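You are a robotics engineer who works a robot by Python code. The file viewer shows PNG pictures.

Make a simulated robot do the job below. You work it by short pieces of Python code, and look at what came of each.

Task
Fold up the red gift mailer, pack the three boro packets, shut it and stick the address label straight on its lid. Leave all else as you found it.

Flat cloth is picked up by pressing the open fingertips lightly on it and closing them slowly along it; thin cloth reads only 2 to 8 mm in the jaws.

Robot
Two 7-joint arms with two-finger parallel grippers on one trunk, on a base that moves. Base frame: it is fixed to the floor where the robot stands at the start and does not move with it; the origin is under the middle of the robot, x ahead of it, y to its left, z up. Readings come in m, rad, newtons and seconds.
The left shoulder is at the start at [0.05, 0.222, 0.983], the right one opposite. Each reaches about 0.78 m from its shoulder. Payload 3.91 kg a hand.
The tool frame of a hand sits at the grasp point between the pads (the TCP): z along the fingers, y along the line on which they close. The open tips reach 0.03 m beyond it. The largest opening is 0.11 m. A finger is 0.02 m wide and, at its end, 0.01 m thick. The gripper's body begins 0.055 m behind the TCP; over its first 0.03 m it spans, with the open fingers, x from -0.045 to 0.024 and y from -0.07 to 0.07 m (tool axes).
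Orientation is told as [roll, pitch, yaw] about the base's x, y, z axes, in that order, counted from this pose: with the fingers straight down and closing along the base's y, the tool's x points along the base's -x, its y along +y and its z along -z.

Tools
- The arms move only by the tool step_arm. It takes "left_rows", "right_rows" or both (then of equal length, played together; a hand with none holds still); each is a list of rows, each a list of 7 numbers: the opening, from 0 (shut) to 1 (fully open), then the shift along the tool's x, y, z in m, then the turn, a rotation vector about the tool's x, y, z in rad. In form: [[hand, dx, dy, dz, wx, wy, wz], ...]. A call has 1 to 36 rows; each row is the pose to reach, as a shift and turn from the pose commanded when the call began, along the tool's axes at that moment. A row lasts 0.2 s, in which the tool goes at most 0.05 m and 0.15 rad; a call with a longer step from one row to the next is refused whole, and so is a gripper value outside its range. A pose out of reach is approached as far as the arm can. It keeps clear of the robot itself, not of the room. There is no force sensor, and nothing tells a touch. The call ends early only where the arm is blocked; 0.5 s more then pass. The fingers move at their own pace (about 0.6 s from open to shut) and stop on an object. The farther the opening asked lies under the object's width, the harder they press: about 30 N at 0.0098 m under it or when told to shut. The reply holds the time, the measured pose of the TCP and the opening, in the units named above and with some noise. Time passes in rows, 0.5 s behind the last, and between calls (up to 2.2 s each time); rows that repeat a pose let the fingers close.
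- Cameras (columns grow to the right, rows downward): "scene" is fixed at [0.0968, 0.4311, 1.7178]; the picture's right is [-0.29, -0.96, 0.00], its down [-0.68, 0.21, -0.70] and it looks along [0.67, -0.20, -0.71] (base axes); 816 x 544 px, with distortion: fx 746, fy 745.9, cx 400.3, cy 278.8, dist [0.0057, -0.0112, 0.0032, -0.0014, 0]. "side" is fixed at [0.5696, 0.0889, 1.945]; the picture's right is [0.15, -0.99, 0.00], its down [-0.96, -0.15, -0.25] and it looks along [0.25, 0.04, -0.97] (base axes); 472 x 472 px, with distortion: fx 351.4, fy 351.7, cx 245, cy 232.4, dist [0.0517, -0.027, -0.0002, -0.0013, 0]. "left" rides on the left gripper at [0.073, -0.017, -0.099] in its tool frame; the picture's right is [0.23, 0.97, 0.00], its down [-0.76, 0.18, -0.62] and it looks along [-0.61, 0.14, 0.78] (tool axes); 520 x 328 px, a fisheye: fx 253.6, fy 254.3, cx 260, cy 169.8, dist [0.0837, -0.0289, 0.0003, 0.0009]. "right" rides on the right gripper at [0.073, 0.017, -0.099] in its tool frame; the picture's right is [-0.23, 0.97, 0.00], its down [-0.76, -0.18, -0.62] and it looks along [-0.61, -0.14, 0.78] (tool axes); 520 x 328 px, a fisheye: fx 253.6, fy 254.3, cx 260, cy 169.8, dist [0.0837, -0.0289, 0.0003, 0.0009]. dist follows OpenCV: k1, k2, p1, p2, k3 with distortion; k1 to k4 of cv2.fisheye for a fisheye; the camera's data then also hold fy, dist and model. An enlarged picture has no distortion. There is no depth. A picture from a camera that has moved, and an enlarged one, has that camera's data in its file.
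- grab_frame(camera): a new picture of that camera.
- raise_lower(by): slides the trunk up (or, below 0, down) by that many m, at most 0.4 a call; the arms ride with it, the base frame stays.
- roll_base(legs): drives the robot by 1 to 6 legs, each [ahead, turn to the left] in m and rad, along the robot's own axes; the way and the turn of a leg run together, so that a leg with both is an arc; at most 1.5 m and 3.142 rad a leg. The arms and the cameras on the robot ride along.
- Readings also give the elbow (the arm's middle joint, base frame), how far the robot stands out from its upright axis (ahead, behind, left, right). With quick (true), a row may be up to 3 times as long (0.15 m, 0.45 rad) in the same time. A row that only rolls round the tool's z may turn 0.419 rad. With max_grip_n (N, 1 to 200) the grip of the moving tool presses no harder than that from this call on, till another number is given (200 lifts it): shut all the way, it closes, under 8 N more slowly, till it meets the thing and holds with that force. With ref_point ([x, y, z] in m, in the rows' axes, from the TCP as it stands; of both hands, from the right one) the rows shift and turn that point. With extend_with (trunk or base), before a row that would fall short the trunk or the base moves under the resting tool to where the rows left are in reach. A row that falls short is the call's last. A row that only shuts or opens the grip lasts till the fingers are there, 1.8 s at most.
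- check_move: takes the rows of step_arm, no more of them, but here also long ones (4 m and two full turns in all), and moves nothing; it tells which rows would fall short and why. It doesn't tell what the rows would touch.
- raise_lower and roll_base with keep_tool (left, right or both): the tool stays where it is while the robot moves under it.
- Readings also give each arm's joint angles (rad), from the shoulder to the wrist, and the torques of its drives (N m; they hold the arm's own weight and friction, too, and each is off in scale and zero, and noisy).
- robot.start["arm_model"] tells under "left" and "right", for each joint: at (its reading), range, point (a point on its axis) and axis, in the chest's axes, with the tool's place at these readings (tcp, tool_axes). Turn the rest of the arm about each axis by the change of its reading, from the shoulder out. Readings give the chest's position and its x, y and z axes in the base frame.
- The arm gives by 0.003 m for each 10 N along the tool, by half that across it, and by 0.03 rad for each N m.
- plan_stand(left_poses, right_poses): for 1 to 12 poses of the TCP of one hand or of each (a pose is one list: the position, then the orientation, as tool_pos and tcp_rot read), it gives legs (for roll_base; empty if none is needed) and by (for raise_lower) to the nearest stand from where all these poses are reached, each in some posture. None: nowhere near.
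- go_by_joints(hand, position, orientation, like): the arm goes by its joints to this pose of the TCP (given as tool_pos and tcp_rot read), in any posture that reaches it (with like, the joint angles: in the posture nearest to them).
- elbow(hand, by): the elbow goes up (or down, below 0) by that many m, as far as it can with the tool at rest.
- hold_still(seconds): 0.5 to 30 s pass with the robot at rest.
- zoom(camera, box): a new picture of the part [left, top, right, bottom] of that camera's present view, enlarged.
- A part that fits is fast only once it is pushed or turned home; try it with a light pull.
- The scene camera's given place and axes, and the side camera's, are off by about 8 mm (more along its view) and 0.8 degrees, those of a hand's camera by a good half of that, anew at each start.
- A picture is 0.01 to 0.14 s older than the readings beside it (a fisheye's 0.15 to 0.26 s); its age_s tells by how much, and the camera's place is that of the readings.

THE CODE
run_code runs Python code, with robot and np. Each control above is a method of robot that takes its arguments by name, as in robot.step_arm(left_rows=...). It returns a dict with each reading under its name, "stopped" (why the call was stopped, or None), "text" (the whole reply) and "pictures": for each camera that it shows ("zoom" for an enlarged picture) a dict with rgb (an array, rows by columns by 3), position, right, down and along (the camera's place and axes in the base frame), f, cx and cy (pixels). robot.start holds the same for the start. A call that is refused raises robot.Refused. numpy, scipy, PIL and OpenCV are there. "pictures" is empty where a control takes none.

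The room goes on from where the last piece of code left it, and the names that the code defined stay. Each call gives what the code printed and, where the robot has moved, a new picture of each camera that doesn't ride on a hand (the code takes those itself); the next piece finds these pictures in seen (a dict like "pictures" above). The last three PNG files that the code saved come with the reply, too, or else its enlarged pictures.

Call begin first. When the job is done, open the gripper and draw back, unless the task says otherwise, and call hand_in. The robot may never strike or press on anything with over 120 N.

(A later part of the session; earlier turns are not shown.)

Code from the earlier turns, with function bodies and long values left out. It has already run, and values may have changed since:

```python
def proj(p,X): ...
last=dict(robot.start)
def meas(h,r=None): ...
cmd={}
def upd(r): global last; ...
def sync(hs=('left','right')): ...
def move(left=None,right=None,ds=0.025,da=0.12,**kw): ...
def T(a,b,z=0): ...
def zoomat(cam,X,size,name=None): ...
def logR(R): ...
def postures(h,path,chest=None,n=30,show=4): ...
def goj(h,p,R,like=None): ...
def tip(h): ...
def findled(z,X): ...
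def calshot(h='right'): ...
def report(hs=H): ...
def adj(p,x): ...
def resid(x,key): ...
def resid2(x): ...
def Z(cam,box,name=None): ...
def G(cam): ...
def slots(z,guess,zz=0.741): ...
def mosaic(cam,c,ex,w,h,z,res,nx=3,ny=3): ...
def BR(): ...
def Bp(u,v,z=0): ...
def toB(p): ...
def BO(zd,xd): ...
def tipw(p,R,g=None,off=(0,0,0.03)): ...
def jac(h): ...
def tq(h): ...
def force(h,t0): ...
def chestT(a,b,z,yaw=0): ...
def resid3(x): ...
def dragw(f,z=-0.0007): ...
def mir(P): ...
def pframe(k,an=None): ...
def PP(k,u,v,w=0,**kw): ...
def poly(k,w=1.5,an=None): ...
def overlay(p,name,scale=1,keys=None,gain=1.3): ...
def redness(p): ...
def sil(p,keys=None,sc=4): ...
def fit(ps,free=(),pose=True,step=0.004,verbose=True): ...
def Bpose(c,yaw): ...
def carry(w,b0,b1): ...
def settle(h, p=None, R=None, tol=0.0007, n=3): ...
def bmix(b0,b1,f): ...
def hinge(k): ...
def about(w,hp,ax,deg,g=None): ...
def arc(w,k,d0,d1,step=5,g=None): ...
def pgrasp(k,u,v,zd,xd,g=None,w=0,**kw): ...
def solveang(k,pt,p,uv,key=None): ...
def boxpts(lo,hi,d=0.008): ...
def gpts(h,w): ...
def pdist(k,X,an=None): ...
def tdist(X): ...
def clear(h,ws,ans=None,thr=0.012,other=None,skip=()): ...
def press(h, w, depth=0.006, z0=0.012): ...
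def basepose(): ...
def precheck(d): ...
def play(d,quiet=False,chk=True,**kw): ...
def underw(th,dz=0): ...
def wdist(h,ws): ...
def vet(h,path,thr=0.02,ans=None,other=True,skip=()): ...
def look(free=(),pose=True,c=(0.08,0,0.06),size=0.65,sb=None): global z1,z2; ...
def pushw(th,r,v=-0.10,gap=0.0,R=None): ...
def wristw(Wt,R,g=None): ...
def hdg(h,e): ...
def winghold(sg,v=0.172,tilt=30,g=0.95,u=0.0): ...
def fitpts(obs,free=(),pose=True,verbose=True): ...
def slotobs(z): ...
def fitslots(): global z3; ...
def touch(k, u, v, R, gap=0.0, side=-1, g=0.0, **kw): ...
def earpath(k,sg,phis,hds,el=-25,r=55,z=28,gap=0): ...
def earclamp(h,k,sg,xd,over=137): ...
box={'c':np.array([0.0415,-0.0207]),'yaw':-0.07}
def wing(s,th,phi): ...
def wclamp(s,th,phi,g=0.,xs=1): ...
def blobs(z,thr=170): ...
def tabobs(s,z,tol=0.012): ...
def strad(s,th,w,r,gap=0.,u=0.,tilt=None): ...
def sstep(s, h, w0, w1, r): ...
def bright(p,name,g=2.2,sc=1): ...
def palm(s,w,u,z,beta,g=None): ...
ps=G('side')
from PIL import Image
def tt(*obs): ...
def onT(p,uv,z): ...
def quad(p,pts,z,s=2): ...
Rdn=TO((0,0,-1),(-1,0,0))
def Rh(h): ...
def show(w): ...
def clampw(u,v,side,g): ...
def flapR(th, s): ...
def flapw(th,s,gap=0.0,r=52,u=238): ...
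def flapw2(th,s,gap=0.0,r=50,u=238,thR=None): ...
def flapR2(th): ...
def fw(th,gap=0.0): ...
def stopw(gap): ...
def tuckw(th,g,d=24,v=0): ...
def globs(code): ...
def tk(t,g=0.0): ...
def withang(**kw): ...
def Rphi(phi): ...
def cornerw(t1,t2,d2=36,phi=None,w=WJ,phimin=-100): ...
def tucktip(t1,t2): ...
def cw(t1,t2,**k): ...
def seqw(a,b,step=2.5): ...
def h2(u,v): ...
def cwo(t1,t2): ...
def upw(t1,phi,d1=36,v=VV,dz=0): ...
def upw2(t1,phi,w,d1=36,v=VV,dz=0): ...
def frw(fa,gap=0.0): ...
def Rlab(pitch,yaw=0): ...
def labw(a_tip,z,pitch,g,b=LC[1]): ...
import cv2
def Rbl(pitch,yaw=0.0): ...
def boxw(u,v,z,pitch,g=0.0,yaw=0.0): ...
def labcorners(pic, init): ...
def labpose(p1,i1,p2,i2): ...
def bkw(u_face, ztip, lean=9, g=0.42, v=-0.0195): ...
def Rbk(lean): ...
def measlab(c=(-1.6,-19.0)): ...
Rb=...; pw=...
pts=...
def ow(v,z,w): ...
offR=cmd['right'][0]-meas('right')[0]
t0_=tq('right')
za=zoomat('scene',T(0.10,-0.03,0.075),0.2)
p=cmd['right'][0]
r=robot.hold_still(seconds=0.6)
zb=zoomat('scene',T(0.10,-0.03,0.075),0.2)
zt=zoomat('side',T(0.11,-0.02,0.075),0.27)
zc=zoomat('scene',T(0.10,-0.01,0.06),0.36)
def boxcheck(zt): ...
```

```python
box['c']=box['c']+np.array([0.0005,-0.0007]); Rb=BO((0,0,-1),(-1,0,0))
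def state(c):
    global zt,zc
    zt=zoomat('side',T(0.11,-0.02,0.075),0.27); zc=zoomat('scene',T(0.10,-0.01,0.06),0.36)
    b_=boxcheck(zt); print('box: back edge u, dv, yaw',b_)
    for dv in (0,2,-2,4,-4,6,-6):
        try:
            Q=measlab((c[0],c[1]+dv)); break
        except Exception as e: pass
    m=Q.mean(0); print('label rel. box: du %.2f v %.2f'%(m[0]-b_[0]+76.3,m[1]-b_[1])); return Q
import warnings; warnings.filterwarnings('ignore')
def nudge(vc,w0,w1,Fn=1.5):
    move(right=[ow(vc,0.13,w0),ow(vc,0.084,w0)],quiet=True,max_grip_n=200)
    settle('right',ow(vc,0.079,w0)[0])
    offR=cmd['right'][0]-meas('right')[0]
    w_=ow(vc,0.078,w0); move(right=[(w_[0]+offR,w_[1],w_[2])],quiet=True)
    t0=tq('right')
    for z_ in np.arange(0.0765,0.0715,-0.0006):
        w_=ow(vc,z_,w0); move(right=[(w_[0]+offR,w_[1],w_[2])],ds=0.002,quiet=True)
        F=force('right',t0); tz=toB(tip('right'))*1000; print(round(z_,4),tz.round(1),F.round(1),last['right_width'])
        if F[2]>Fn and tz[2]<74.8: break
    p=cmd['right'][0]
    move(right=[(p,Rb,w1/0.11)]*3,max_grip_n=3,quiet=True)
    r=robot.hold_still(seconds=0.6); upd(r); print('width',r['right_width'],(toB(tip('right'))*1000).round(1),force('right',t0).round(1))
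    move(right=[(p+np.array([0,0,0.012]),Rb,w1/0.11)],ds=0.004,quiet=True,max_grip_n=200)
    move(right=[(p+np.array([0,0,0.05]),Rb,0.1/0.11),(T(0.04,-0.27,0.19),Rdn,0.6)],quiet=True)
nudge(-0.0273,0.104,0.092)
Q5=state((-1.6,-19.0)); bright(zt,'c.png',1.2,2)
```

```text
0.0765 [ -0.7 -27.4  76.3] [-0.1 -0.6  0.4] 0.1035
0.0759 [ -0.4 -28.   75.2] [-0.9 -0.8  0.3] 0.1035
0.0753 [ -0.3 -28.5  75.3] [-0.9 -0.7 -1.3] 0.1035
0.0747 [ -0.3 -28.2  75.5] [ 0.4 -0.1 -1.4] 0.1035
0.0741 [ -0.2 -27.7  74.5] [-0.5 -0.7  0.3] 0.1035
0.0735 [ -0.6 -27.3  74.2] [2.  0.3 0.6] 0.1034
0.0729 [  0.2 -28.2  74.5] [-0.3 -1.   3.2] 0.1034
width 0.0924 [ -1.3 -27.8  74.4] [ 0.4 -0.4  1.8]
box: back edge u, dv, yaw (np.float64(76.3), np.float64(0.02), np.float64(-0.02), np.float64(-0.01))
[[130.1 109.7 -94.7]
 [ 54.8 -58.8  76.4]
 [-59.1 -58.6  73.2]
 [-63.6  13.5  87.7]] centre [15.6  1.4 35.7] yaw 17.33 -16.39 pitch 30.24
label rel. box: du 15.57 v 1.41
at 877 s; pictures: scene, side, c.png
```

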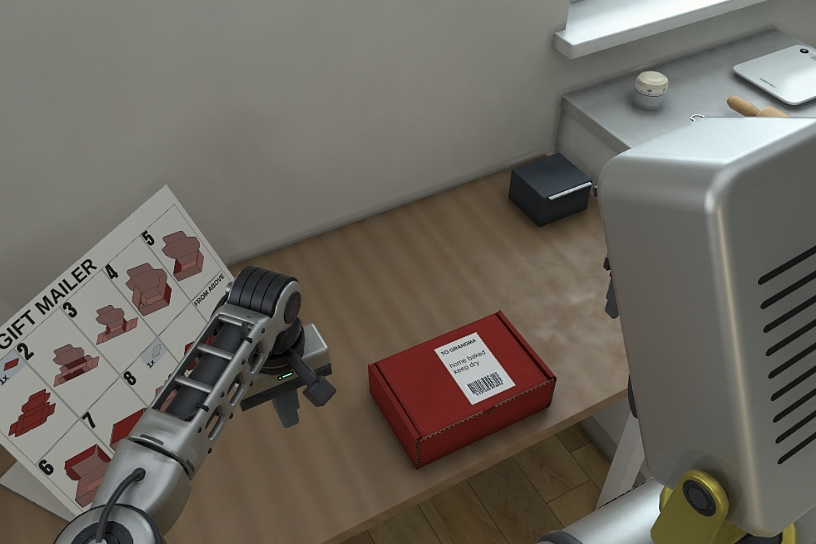

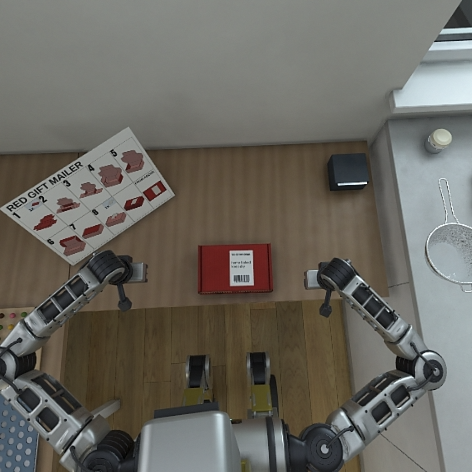

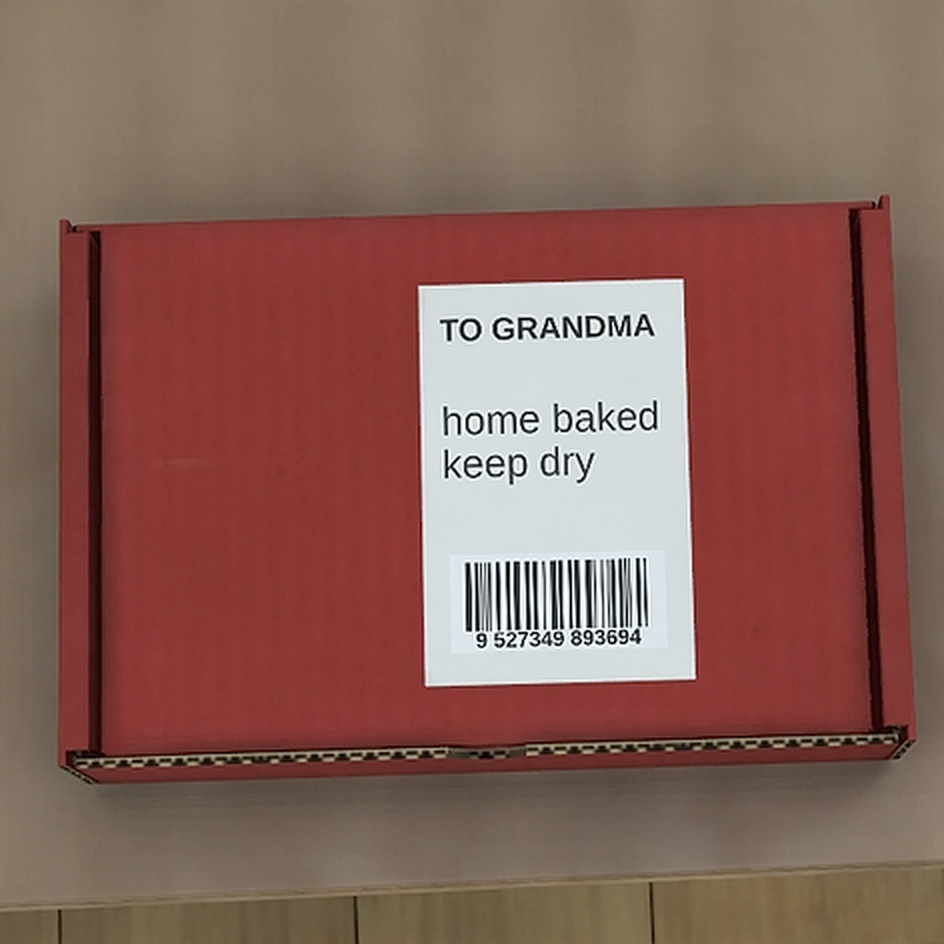

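```python
def state(c,quiet=False):
    global zt,zc
    import io,contextlib
    zt=zoomat('side',T(0.11,-0.02,0.075),0.27); zc=zoomat('scene',T(0.10,-0.01,0.06),0.36)
    b_=boxcheck(zt); best=None
    for dv in (0,1.5,-1.5,3,-3,4.5,-4.5,6,-6):
        try:
            with contextlib.redirect_stdout(io.StringIO()): Q=measlab((c[0],c[1]+dv))
        except Exception as e: continue
        e=abs(np.linalg.norm(Q[0]-Q[1])-76)+abs(np.linalg.norm(Q[2]-Q[3])-76)+abs(np.linalg.norm(Q[0]-Q[3])-114)+abs(np.linalg.norm(Q[1]-Q[2])-114)
        if best is None or e<best[0]: best=(e,Q)
        if e<0.8: break
    Q=best[1]; m=Q.mean(0); d=(Q[0]-Q[3])+(Q[1]-Q[2])
    print('box back edge %.2f dv %.2f yaw %.2f | label rel. box u %.2f v %.2f yaw %.2f z %.2f pitch %.2f (fit %.1f)'%(b_[0],b_[1],b_[2],m[0]-b_[0]+76.3,m[1]-b_[1],np.degrees(np.arctan2(d[1],d[0]))-b_[2],m[2],np.degrees(np.arctan2(-d[2],d[0])),best[0]))
    return Q
Q5=state((-1.8,-20.8))
def presslab(u,v,Fmax,secs):
    ztop=0.0747+0.027*u
    move(right=[pw(u,v,0.12),pw(u,v,ztop+0.010)],quiet=True,max_grip_n=200)
    move(right=[pw(u,v,ztop+0.005)],ds=0.002,quiet=True)
    t0=tq('right')
    for d in np.arange(0.002,0.020,0.002):
        move(right=[pw(u,v,ztop-d)],ds=0.003,quiet=True)
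        F=force('right',t0)
        if F[2]>Fmax-2: break
    r=robot.hold_still(seconds=secs); upd(r); print('depth',round(d,4),(toB(tip('right'))*1000).round(1),force('right',t0).round(1))
    move(right=[pw(u,v,ztop+0.012)],ds=0.004,quiet=True)
presslab(-0.0018,-0.0208,15,3)
move(right=[pw(-0.002,-0.03,0.12),(T(0.04,-0.27,0.19),Rdn,0.6)],quiet=True)
Q6=state((-1.8,-20.8))
vr=Q6[[1,2],1].mean()/1000
nudge(vr-0.0015+0.052,0.104,0.0965)
Q7=state((-1.8,-19.0))
```

```text
box back edge 76.28 dv 0.02 yaw -0.01 | label rel. box u -2.02 v -21.00 yaw -0.26 z 74.93 pitch -1.62 (fit 0.2)
depth 0.006 [ -1.6 -19.5  74.1] [-1.5 -1.9 12.4]
box back edge 76.36 dv 0.04 yaw -0.00 | label rel. box u -2.06 v -20.99 yaw -0.26 z 74.93 pitch -1.61 (fit 0.2)
0.0765 [-1.5 -8.4 77.3] [-1.5 -1.9  1.6] 0.104
0.0759 [-1.5 -8.3 77.2] [-0.9 -1.3 -0.2] 0.104
0.0753 [-1.5 -8.7 74.9] [-1.8 -2.1  1.6] 0.104
0.0747 [-1.5 -8.7 74.7] [-1.3 -1.1  0.3] 0.104
0.0741 [-1.5 -8.7 74.7] [-0.4 -0.7 -0.1] 0.104
0.0735 [-1.1 -9.2 74.5] [-1.1 -1.3  1.2] 0.104
0.0729 [-1.2 -9.1 74.5] [-0.1 -0.5  0.8] 0.1039
0.0723 [-1.2 -9.  74.4] [-1.4 -1.4  3.7] 0.1039
width 0.0944 [-1.1 -9.1 74.2] [-0.9 -1.1  3.6]
box back edge 76.59 dv 4.28 yaw 0.12 | label rel. box u -2.03 v -20.97 yaw -0.32 z 74.93 pitch -1.63 (fit 0.2)
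at 904 s; pictures: scene, side, 1244_zoom.png, 1266_zoom.png, 1267_zoom.png
```

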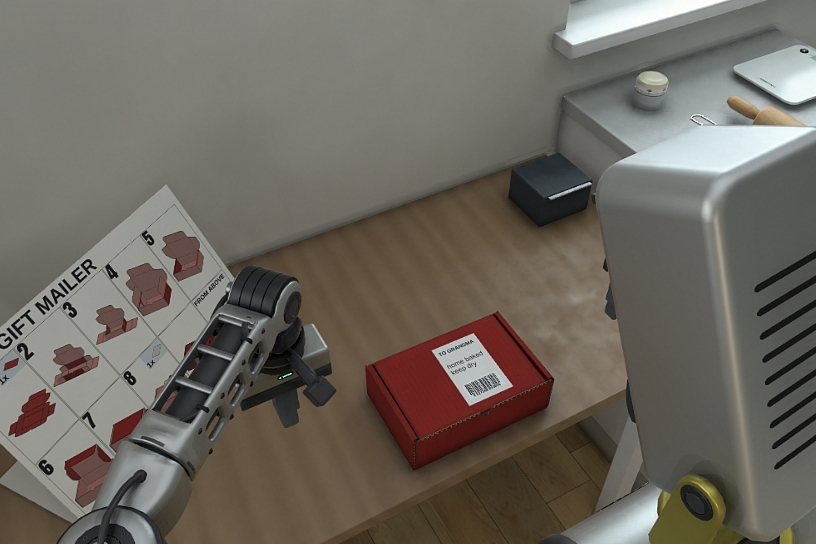

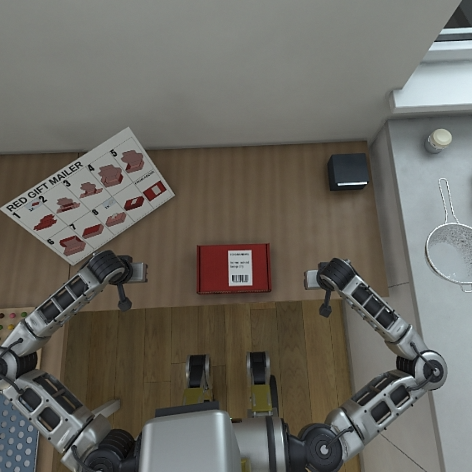

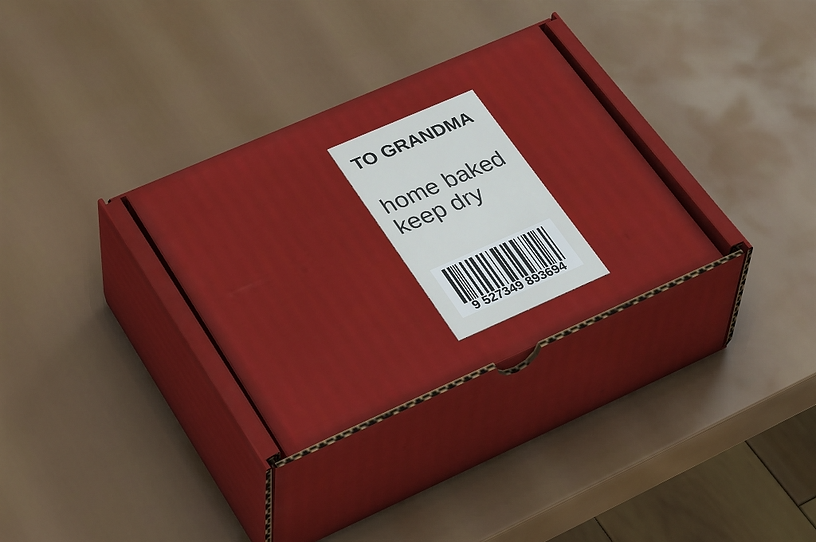

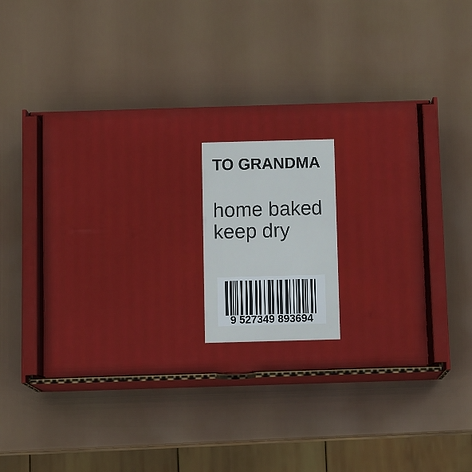

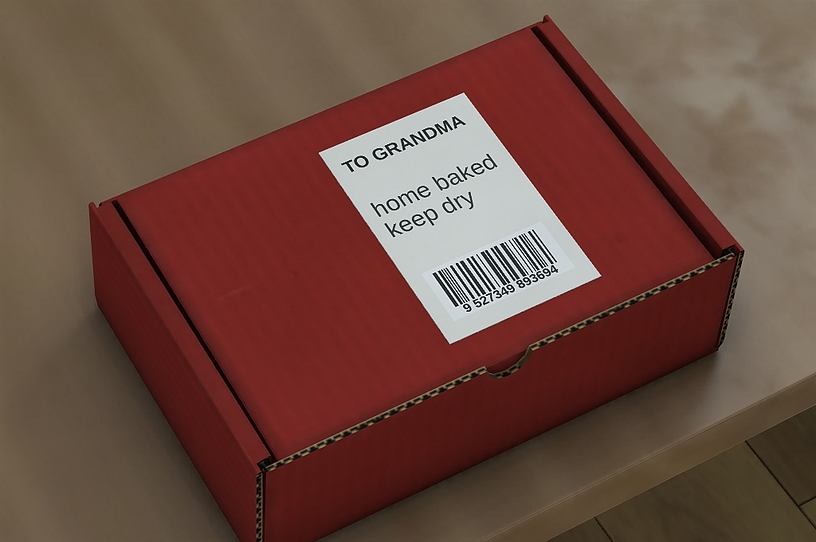

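```python
box['c']=box['c']+np.array([0.0003,0.00428]); box['yaw']+=0.12; Rb=BO((0,0,-1),(-1,0,0))
def nudge2(vc,w0,w1,back=0.0016):
    move(right=[ow(vc,0.13,w0),ow(vc,0.084,w0)],quiet=True,max_grip_n=200)
    settle('right',ow(vc,0.079,w0)[0])
    offR=cmd['right'][0]-meas('right')[0]
    w_=ow(vc,0.078,w0); move(right=[(w_[0]+offR,w_[1],w_[2])],quiet=True)
    t0=tq('right')
    for z_ in np.arange(0.0755,0.0712,-0.0008):
        w_=ow(vc,z_,w0); move(right=[(w_[0]+offR,w_[1],w_[2])],ds=0.002,quiet=True)
        F=force('right',t0); tz=toB(tip('right'))*1000; print(round(z_,4),tz.round(1),F.round(1),last['right_width'])
        if F[2]>2.5 and tz[2]<74.8: break
    p=cmd['right'][0]+np.array([0,0,back])
    move(right=[(p,Rb,w0/0.11)],quiet=True)
    print('backed',(toB(tip('right'))*1000).round(1),force('right',t0).round(1))
    seq=[]
    for w_ in np.linspace(w0,w1,4)[1:]:
        move(right=[(p,Rb,w_/0.11)]*2,max_grip_n=4,quiet=True)
        z_=zoomat('scene',T(0.10,-0.01,0.06),0.36); seq.append(z_)
        c=np.ravel(proj(z_,Bp(-0.0765,0,0.0743)))
        print('width',last['right_width'],(toB(tip('right'))*1000).round(1),force('right',t0).round(1))
    move(right=[(p+np.array([0,0,0.012]),Rb,w1/0.11)],ds=0.004,quiet=True,max_grip_n=200)
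    move(right=[(p+np.array([0,0,0.05]),Rb,0.1/0.11),(T(0.04,-0.27,0.19),Rdn,0.6)],quiet=True)
    return seq
Q7=state((-2,-21.0)); zc0=zc
vr=Q7[[1,2],1].mean()/1000
seq=nudge2(vr-0.008+0.053,0.106,0.085)
Q8=state((-2,-18.0))
# shift of the box's left front corner region and of the label corner between pictures
def shift(a,b,X,h=28):
    c=np.ravel(proj(a,X)).astype(int); A=cv2.cvtColor(a['rgb'],cv2.COLOR_RGB2GRAY).astype('float32'); B=cv2.cvtColor(b['rgb'],cv2.COLOR_RGB2GRAY).astype('float32')
    t=A[c[1]-h:c[1]+h,c[0]-h:c[0]+h]; s=B[max(c[1]-h-30,0):c[1]+h+30,c[0]-h-35:c[0]+h+35]
    m=cv2.matchTemplate(s,t,cv2.TM_CCOEFF_NORMED); j=np.unravel_index(m.argmax(),m.shape); return (j[1]-35,j[0]-30)
for s_ in seq: print('box',shift(zc0,s_,Bp(-0.0765,0.115,0.074)),'label',shift(zc0,s_,Bp(-0.059,0.017,0.073),18))
bright(zt,'c.png',1.2,2)
```

```text
box back edge 76.35 dv 0.05 yaw -0.03 | label rel. box u -2.07 v -21.02 yaw -0.29 z 74.93 pitch -1.63 (fit 0.2)
0.0755 [ -0.7 -14.3  77. ] [-0.  -0.4  1.7] 0.1055
0.0747 [ -0.7 -14.3  77. ] [0.3 0.  0.5] 0.1055
0.0739 [ -2.1 -15.   75.5] [-0.6 -0.4  2.2] 0.1055
0.0731 [ -2.3 -14.1  75.1] [-0.3 -0.4  2. ] 0.1055
0.0723 [ -0.5 -13.9  75.8] [-0.4 -0.   0.3] 0.1055
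0.0715 [ -0.2 -13.5  73.6] [0.5 0.9 3. ] 0.1055
backed [ -0.1 -13.5  73.6] [ 0.6  1.1 -0.1]
width 0.0982 [ -1.5 -14.   73.7] [-0.1  0.1  0.8]
width 0.0912 [ -1.5 -13.9  73.8] [0.3 0.5 0.3]
width 0.084 [ -1.5 -13.9  73.8] [0.2 0.2 0.7]
box back edge 76.21 dv 4.36 yaw 0.11 | label rel. box u -2.05 v -20.99 yaw -0.25 z 75.00 pitch -1.55 (fit 0.1)
box (np.int64(0), np.int64(0)) label (np.int64(0), np.int64(0))
box (np.int64(0), np.int64(0)) label (np.int64(0), np.int64(0))
box (np.int64(-8), np.int64(5)) label (np.int64(-8), np.int64(4))
at 919 s; pictures: scene, side, c.png
```

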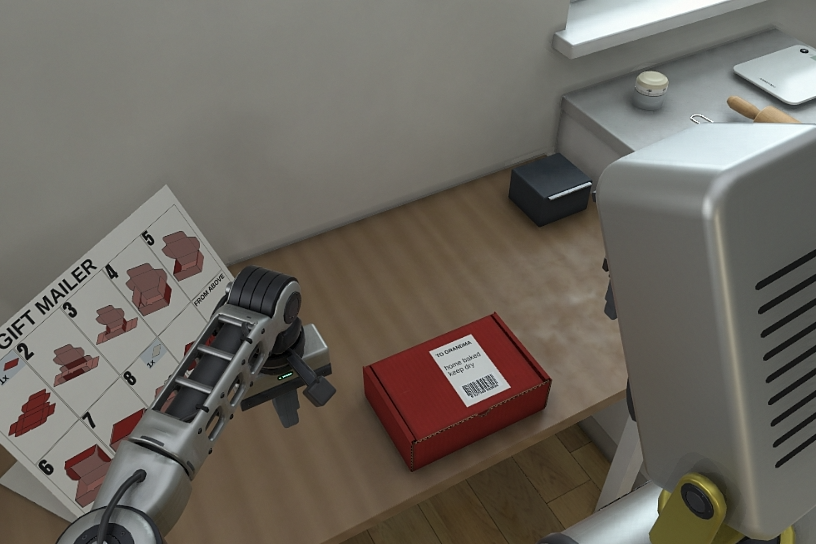

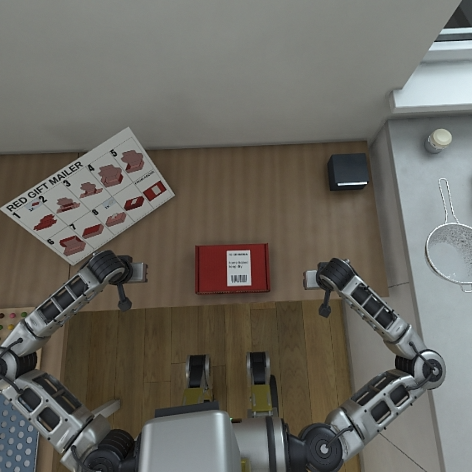

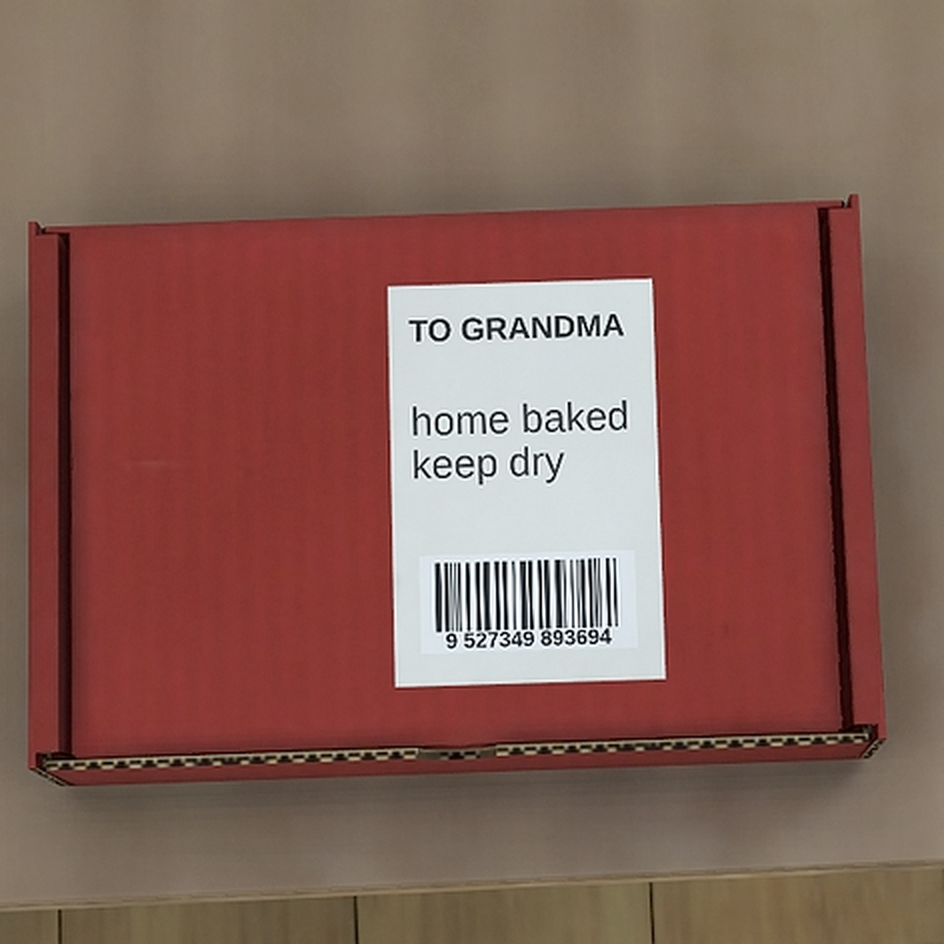

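```python
box['c']=box['c']+np.array([0.0,0.00436]); box['yaw']+=0.11; Rb=BO((0,0,-1),(-1,0,0))
Q8=state((-2,-21.0)); zc0=zc
vl=Q8[[0,3],1].mean()/1000
seq=nudge2(vl+0.008-0.053,0.106,0.087,back=0.0)
Q9=state((-2,-24.0))
for s_ in seq: print('box',shift(zc0,s_,Bp(-0.0765,0.115,0.074)),'label',shift(zc0,s_,Bp(-0.059,0.017,0.073),18))
bright(zt,'c.png',1.2,2)
```

```text
box back edge 76.25 dv 0.04 yaw -0.02 | label rel. box u -2.07 v -21.02 yaw -0.25 z 74.95 pitch -1.64 (fit 0.2)
0.0755 [ -0.6 -27.   76. ] [ 0.4  0.4 -0. ] 0.1061
0.0747 [ -0.5 -27.7  75.2] [ 0.3  0.7 -0.2] 0.1061
0.0739 [ -0.5 -27.7  75.1] [ 0.5  1.  -1. ] 0.1061
0.0731 [  0.1 -27.3  74.4] [ 0.   0.6 -0.5] 0.1061
0.0723 [  0.3 -26.9  74.4] [-0.5 -0.8  1.6] 0.1061
0.0715 [  0.3 -26.9  74.3] [0.6 0.3 3.5] 0.1061
backed [  0.4 -26.9  74.3] [0.6 0.4 2.8]
width 0.0999 [ -0.7 -27.9  73.6] [1.  0.6 3.8]
width 0.0936 [ -1.  -28.3  73.5] [2.7 0.9 3.3]
width 0.0876 [ -1.  -27.8  73.5] [0.7 0.6 3.6]
box back edge 76.31 dv -0.25 yaw 0.01 | label rel. box u -2.08 v -21.00 yaw -0.24 z 74.99 pitch -1.57 (fit 0.2)
box (np.int64(0), np.int64(0)) label (np.int64(0), np.int64(0))
box (np.int64(-1), np.int64(0)) label (np.int64(-1), np.int64(0))
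box (np.int64(0), np.int64(0)) label (np.int64(0), np.int64(0))
at 932 s; pictures: scene, side, c.png
```

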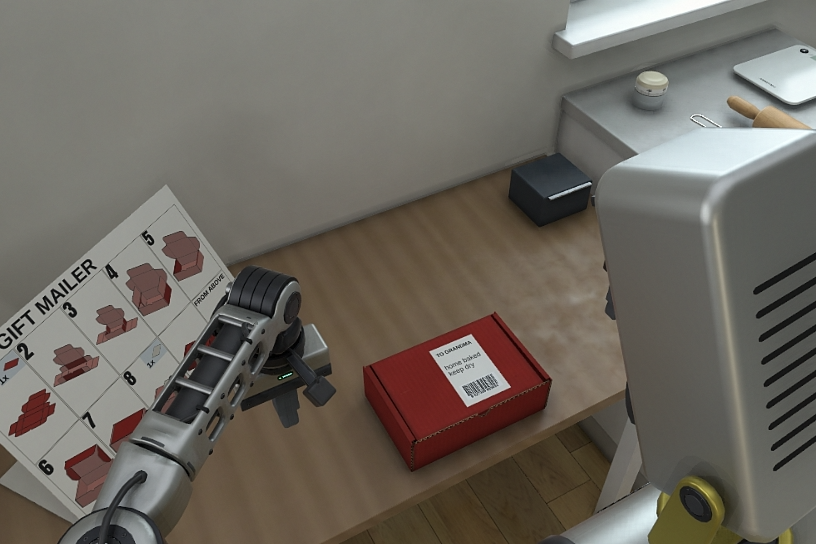

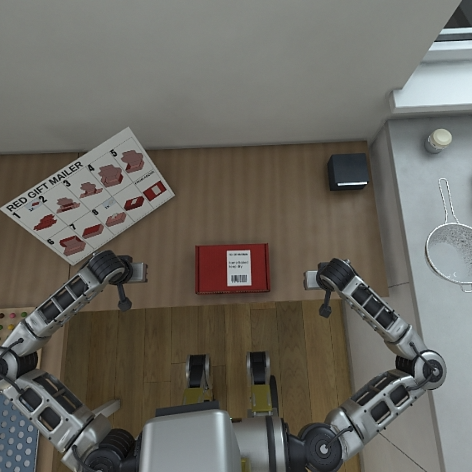

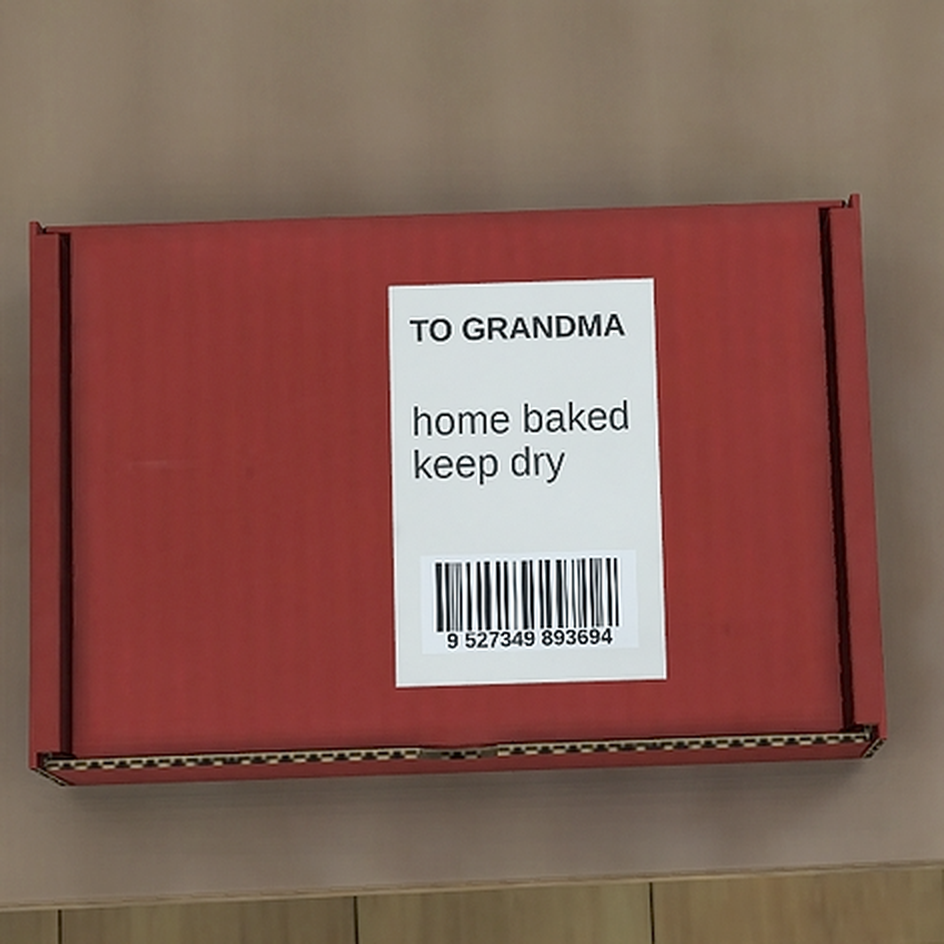

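```python
move(left=[(T(0.0,0.28,0.24),Rdn,1.0)],right=[(T(0.0,-0.28,0.24),Rdn,1.0)],max_grip_n=200)
r=robot.roll_base(legs=[[-0.16,0]]); upd(r); sync(('left','right')); print(r['stopped'],basepose())
r=robot.hold_still(seconds=15); upd(r)
Qf=state((-2,-21.0))
bright(zc,'a.png',1.3,2)
pf=G('side'); Image.fromarray(pf['rgb']).resize((944,944),Image.LANCZOS).save('b.png')
pf2=G('scene')
d=np.abs(cv2.GaussianBlur(pf['rgb'],(3,3),0).astype(int)-cv2.GaussianBlur(ps['rgb'],(3,3),0).astype(int)).sum(2)
Image.fromarray(np.clip(d*3,0,255).astype('uint8')).resize((944,944)).save('c.png')
print(r['left_width'], r['right_width'])
```

```text
left T [0.0011 0.2817 0.2403] err [1.1 1.7 0.3] deg [ 0.1  0.2 -0. ] w 0.1098 q [ 1.74  1.09 -1.49  2.05  1.74 -1.74  0.97] elb [-0.17  0.51  0.38]
right T [-0.0013 -0.2767  0.2392] err [-1.3  3.3 -0.8] deg [-0.2 -0.1 -0.1] w 0.1099 q [ 1.39  1.2  -1.09  2.03  1.65 -1.88  0.83] elb [-0.2  -0.46  0.34]
None (np.float64(-0.5348209068193529), np.float64(0.025672826132850643), 0.006000000000000005)
box back edge 76.31 dv -0.26 yaw 0.02 | label rel. box u -2.07 v -20.99 yaw -0.27 z 74.96 pitch -1.63 (fit 0.2)
0.1098 0.1099
at 951 s; pictures: scene, side, a.png, b.png, c.png
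```

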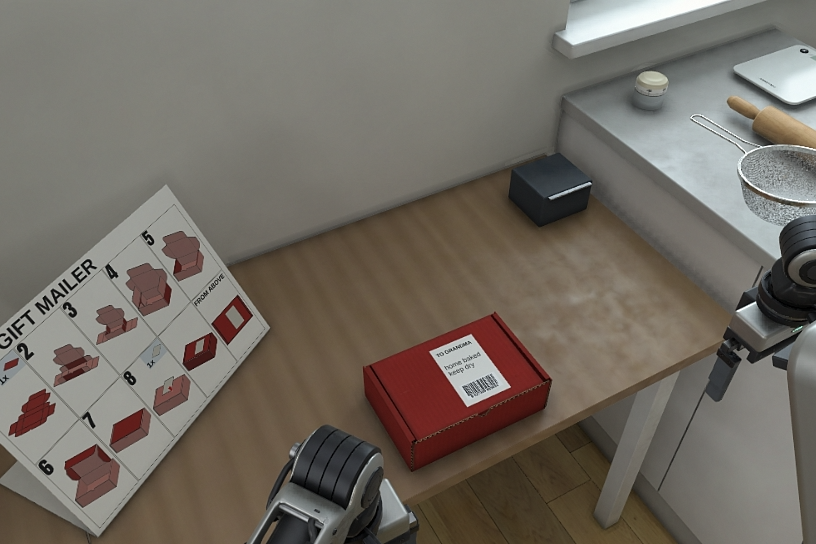

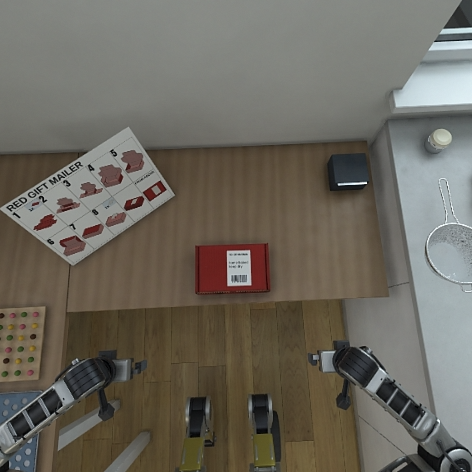

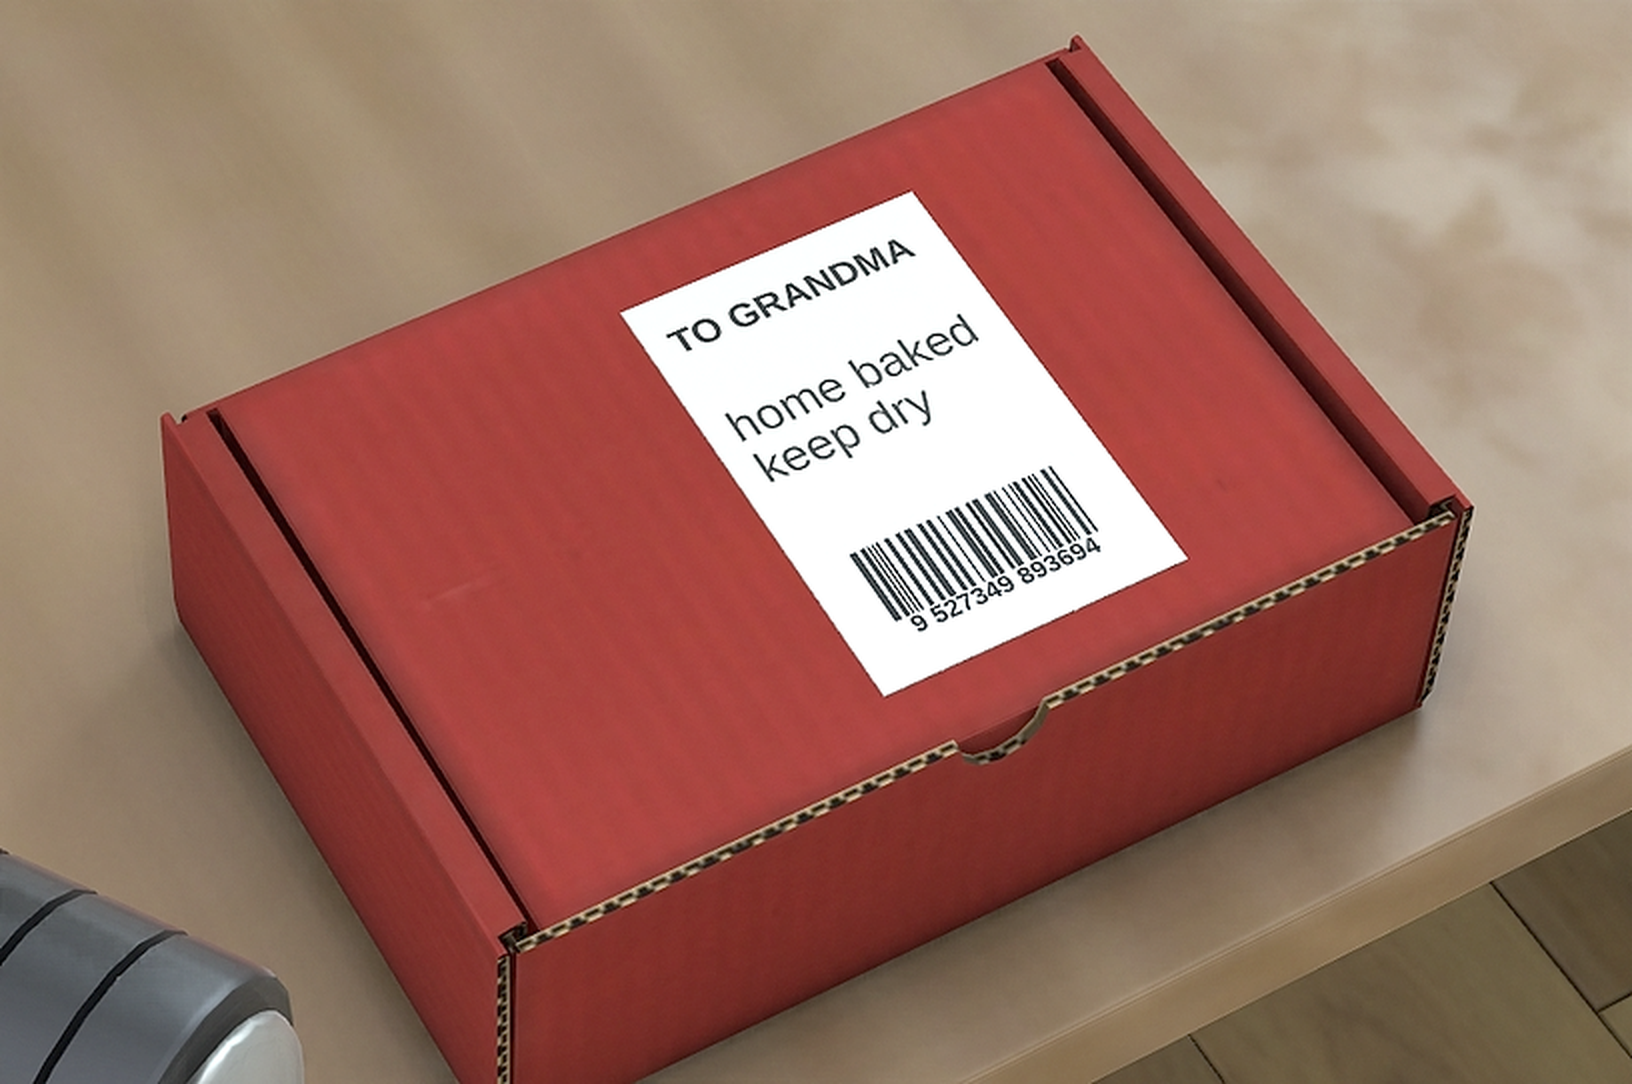

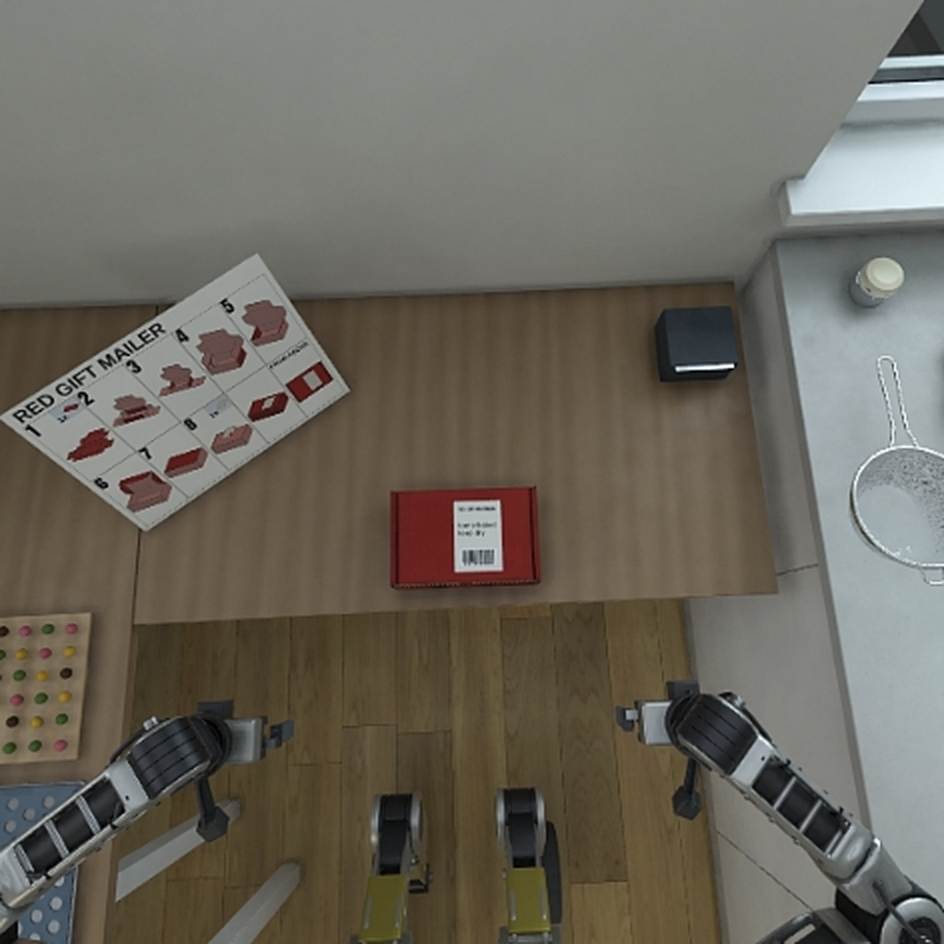

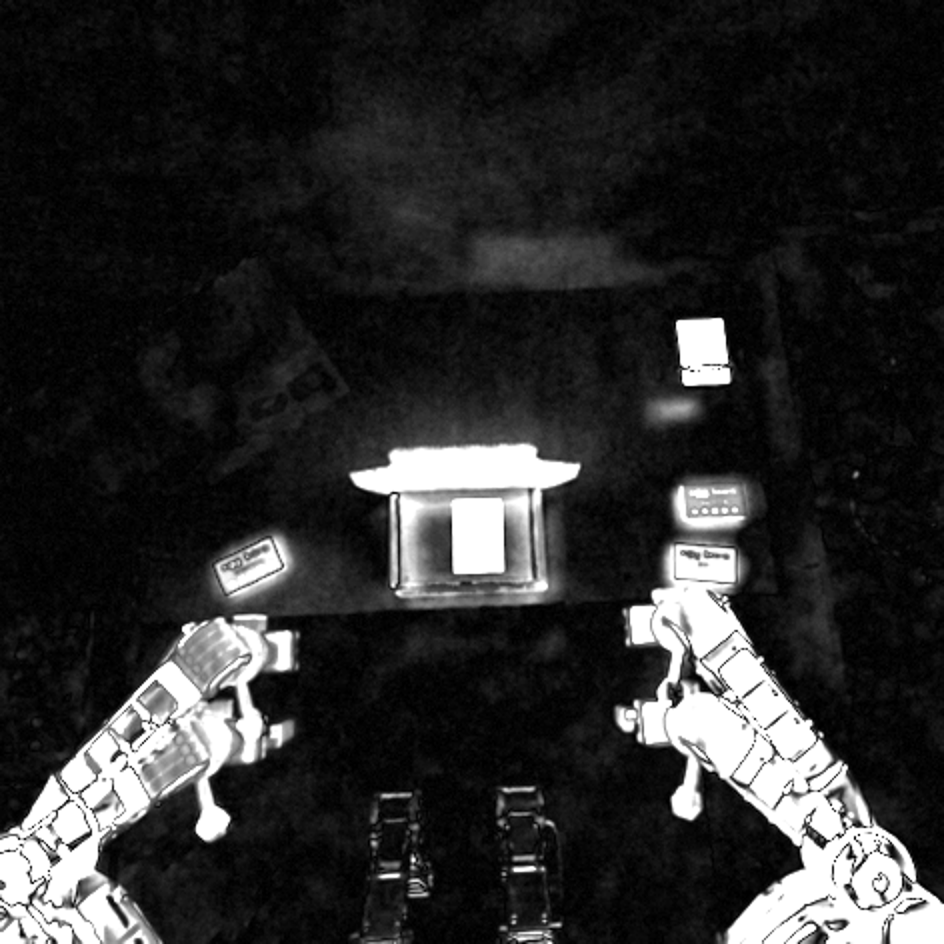

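Request:
hand_in()

```text
Handed in.
```

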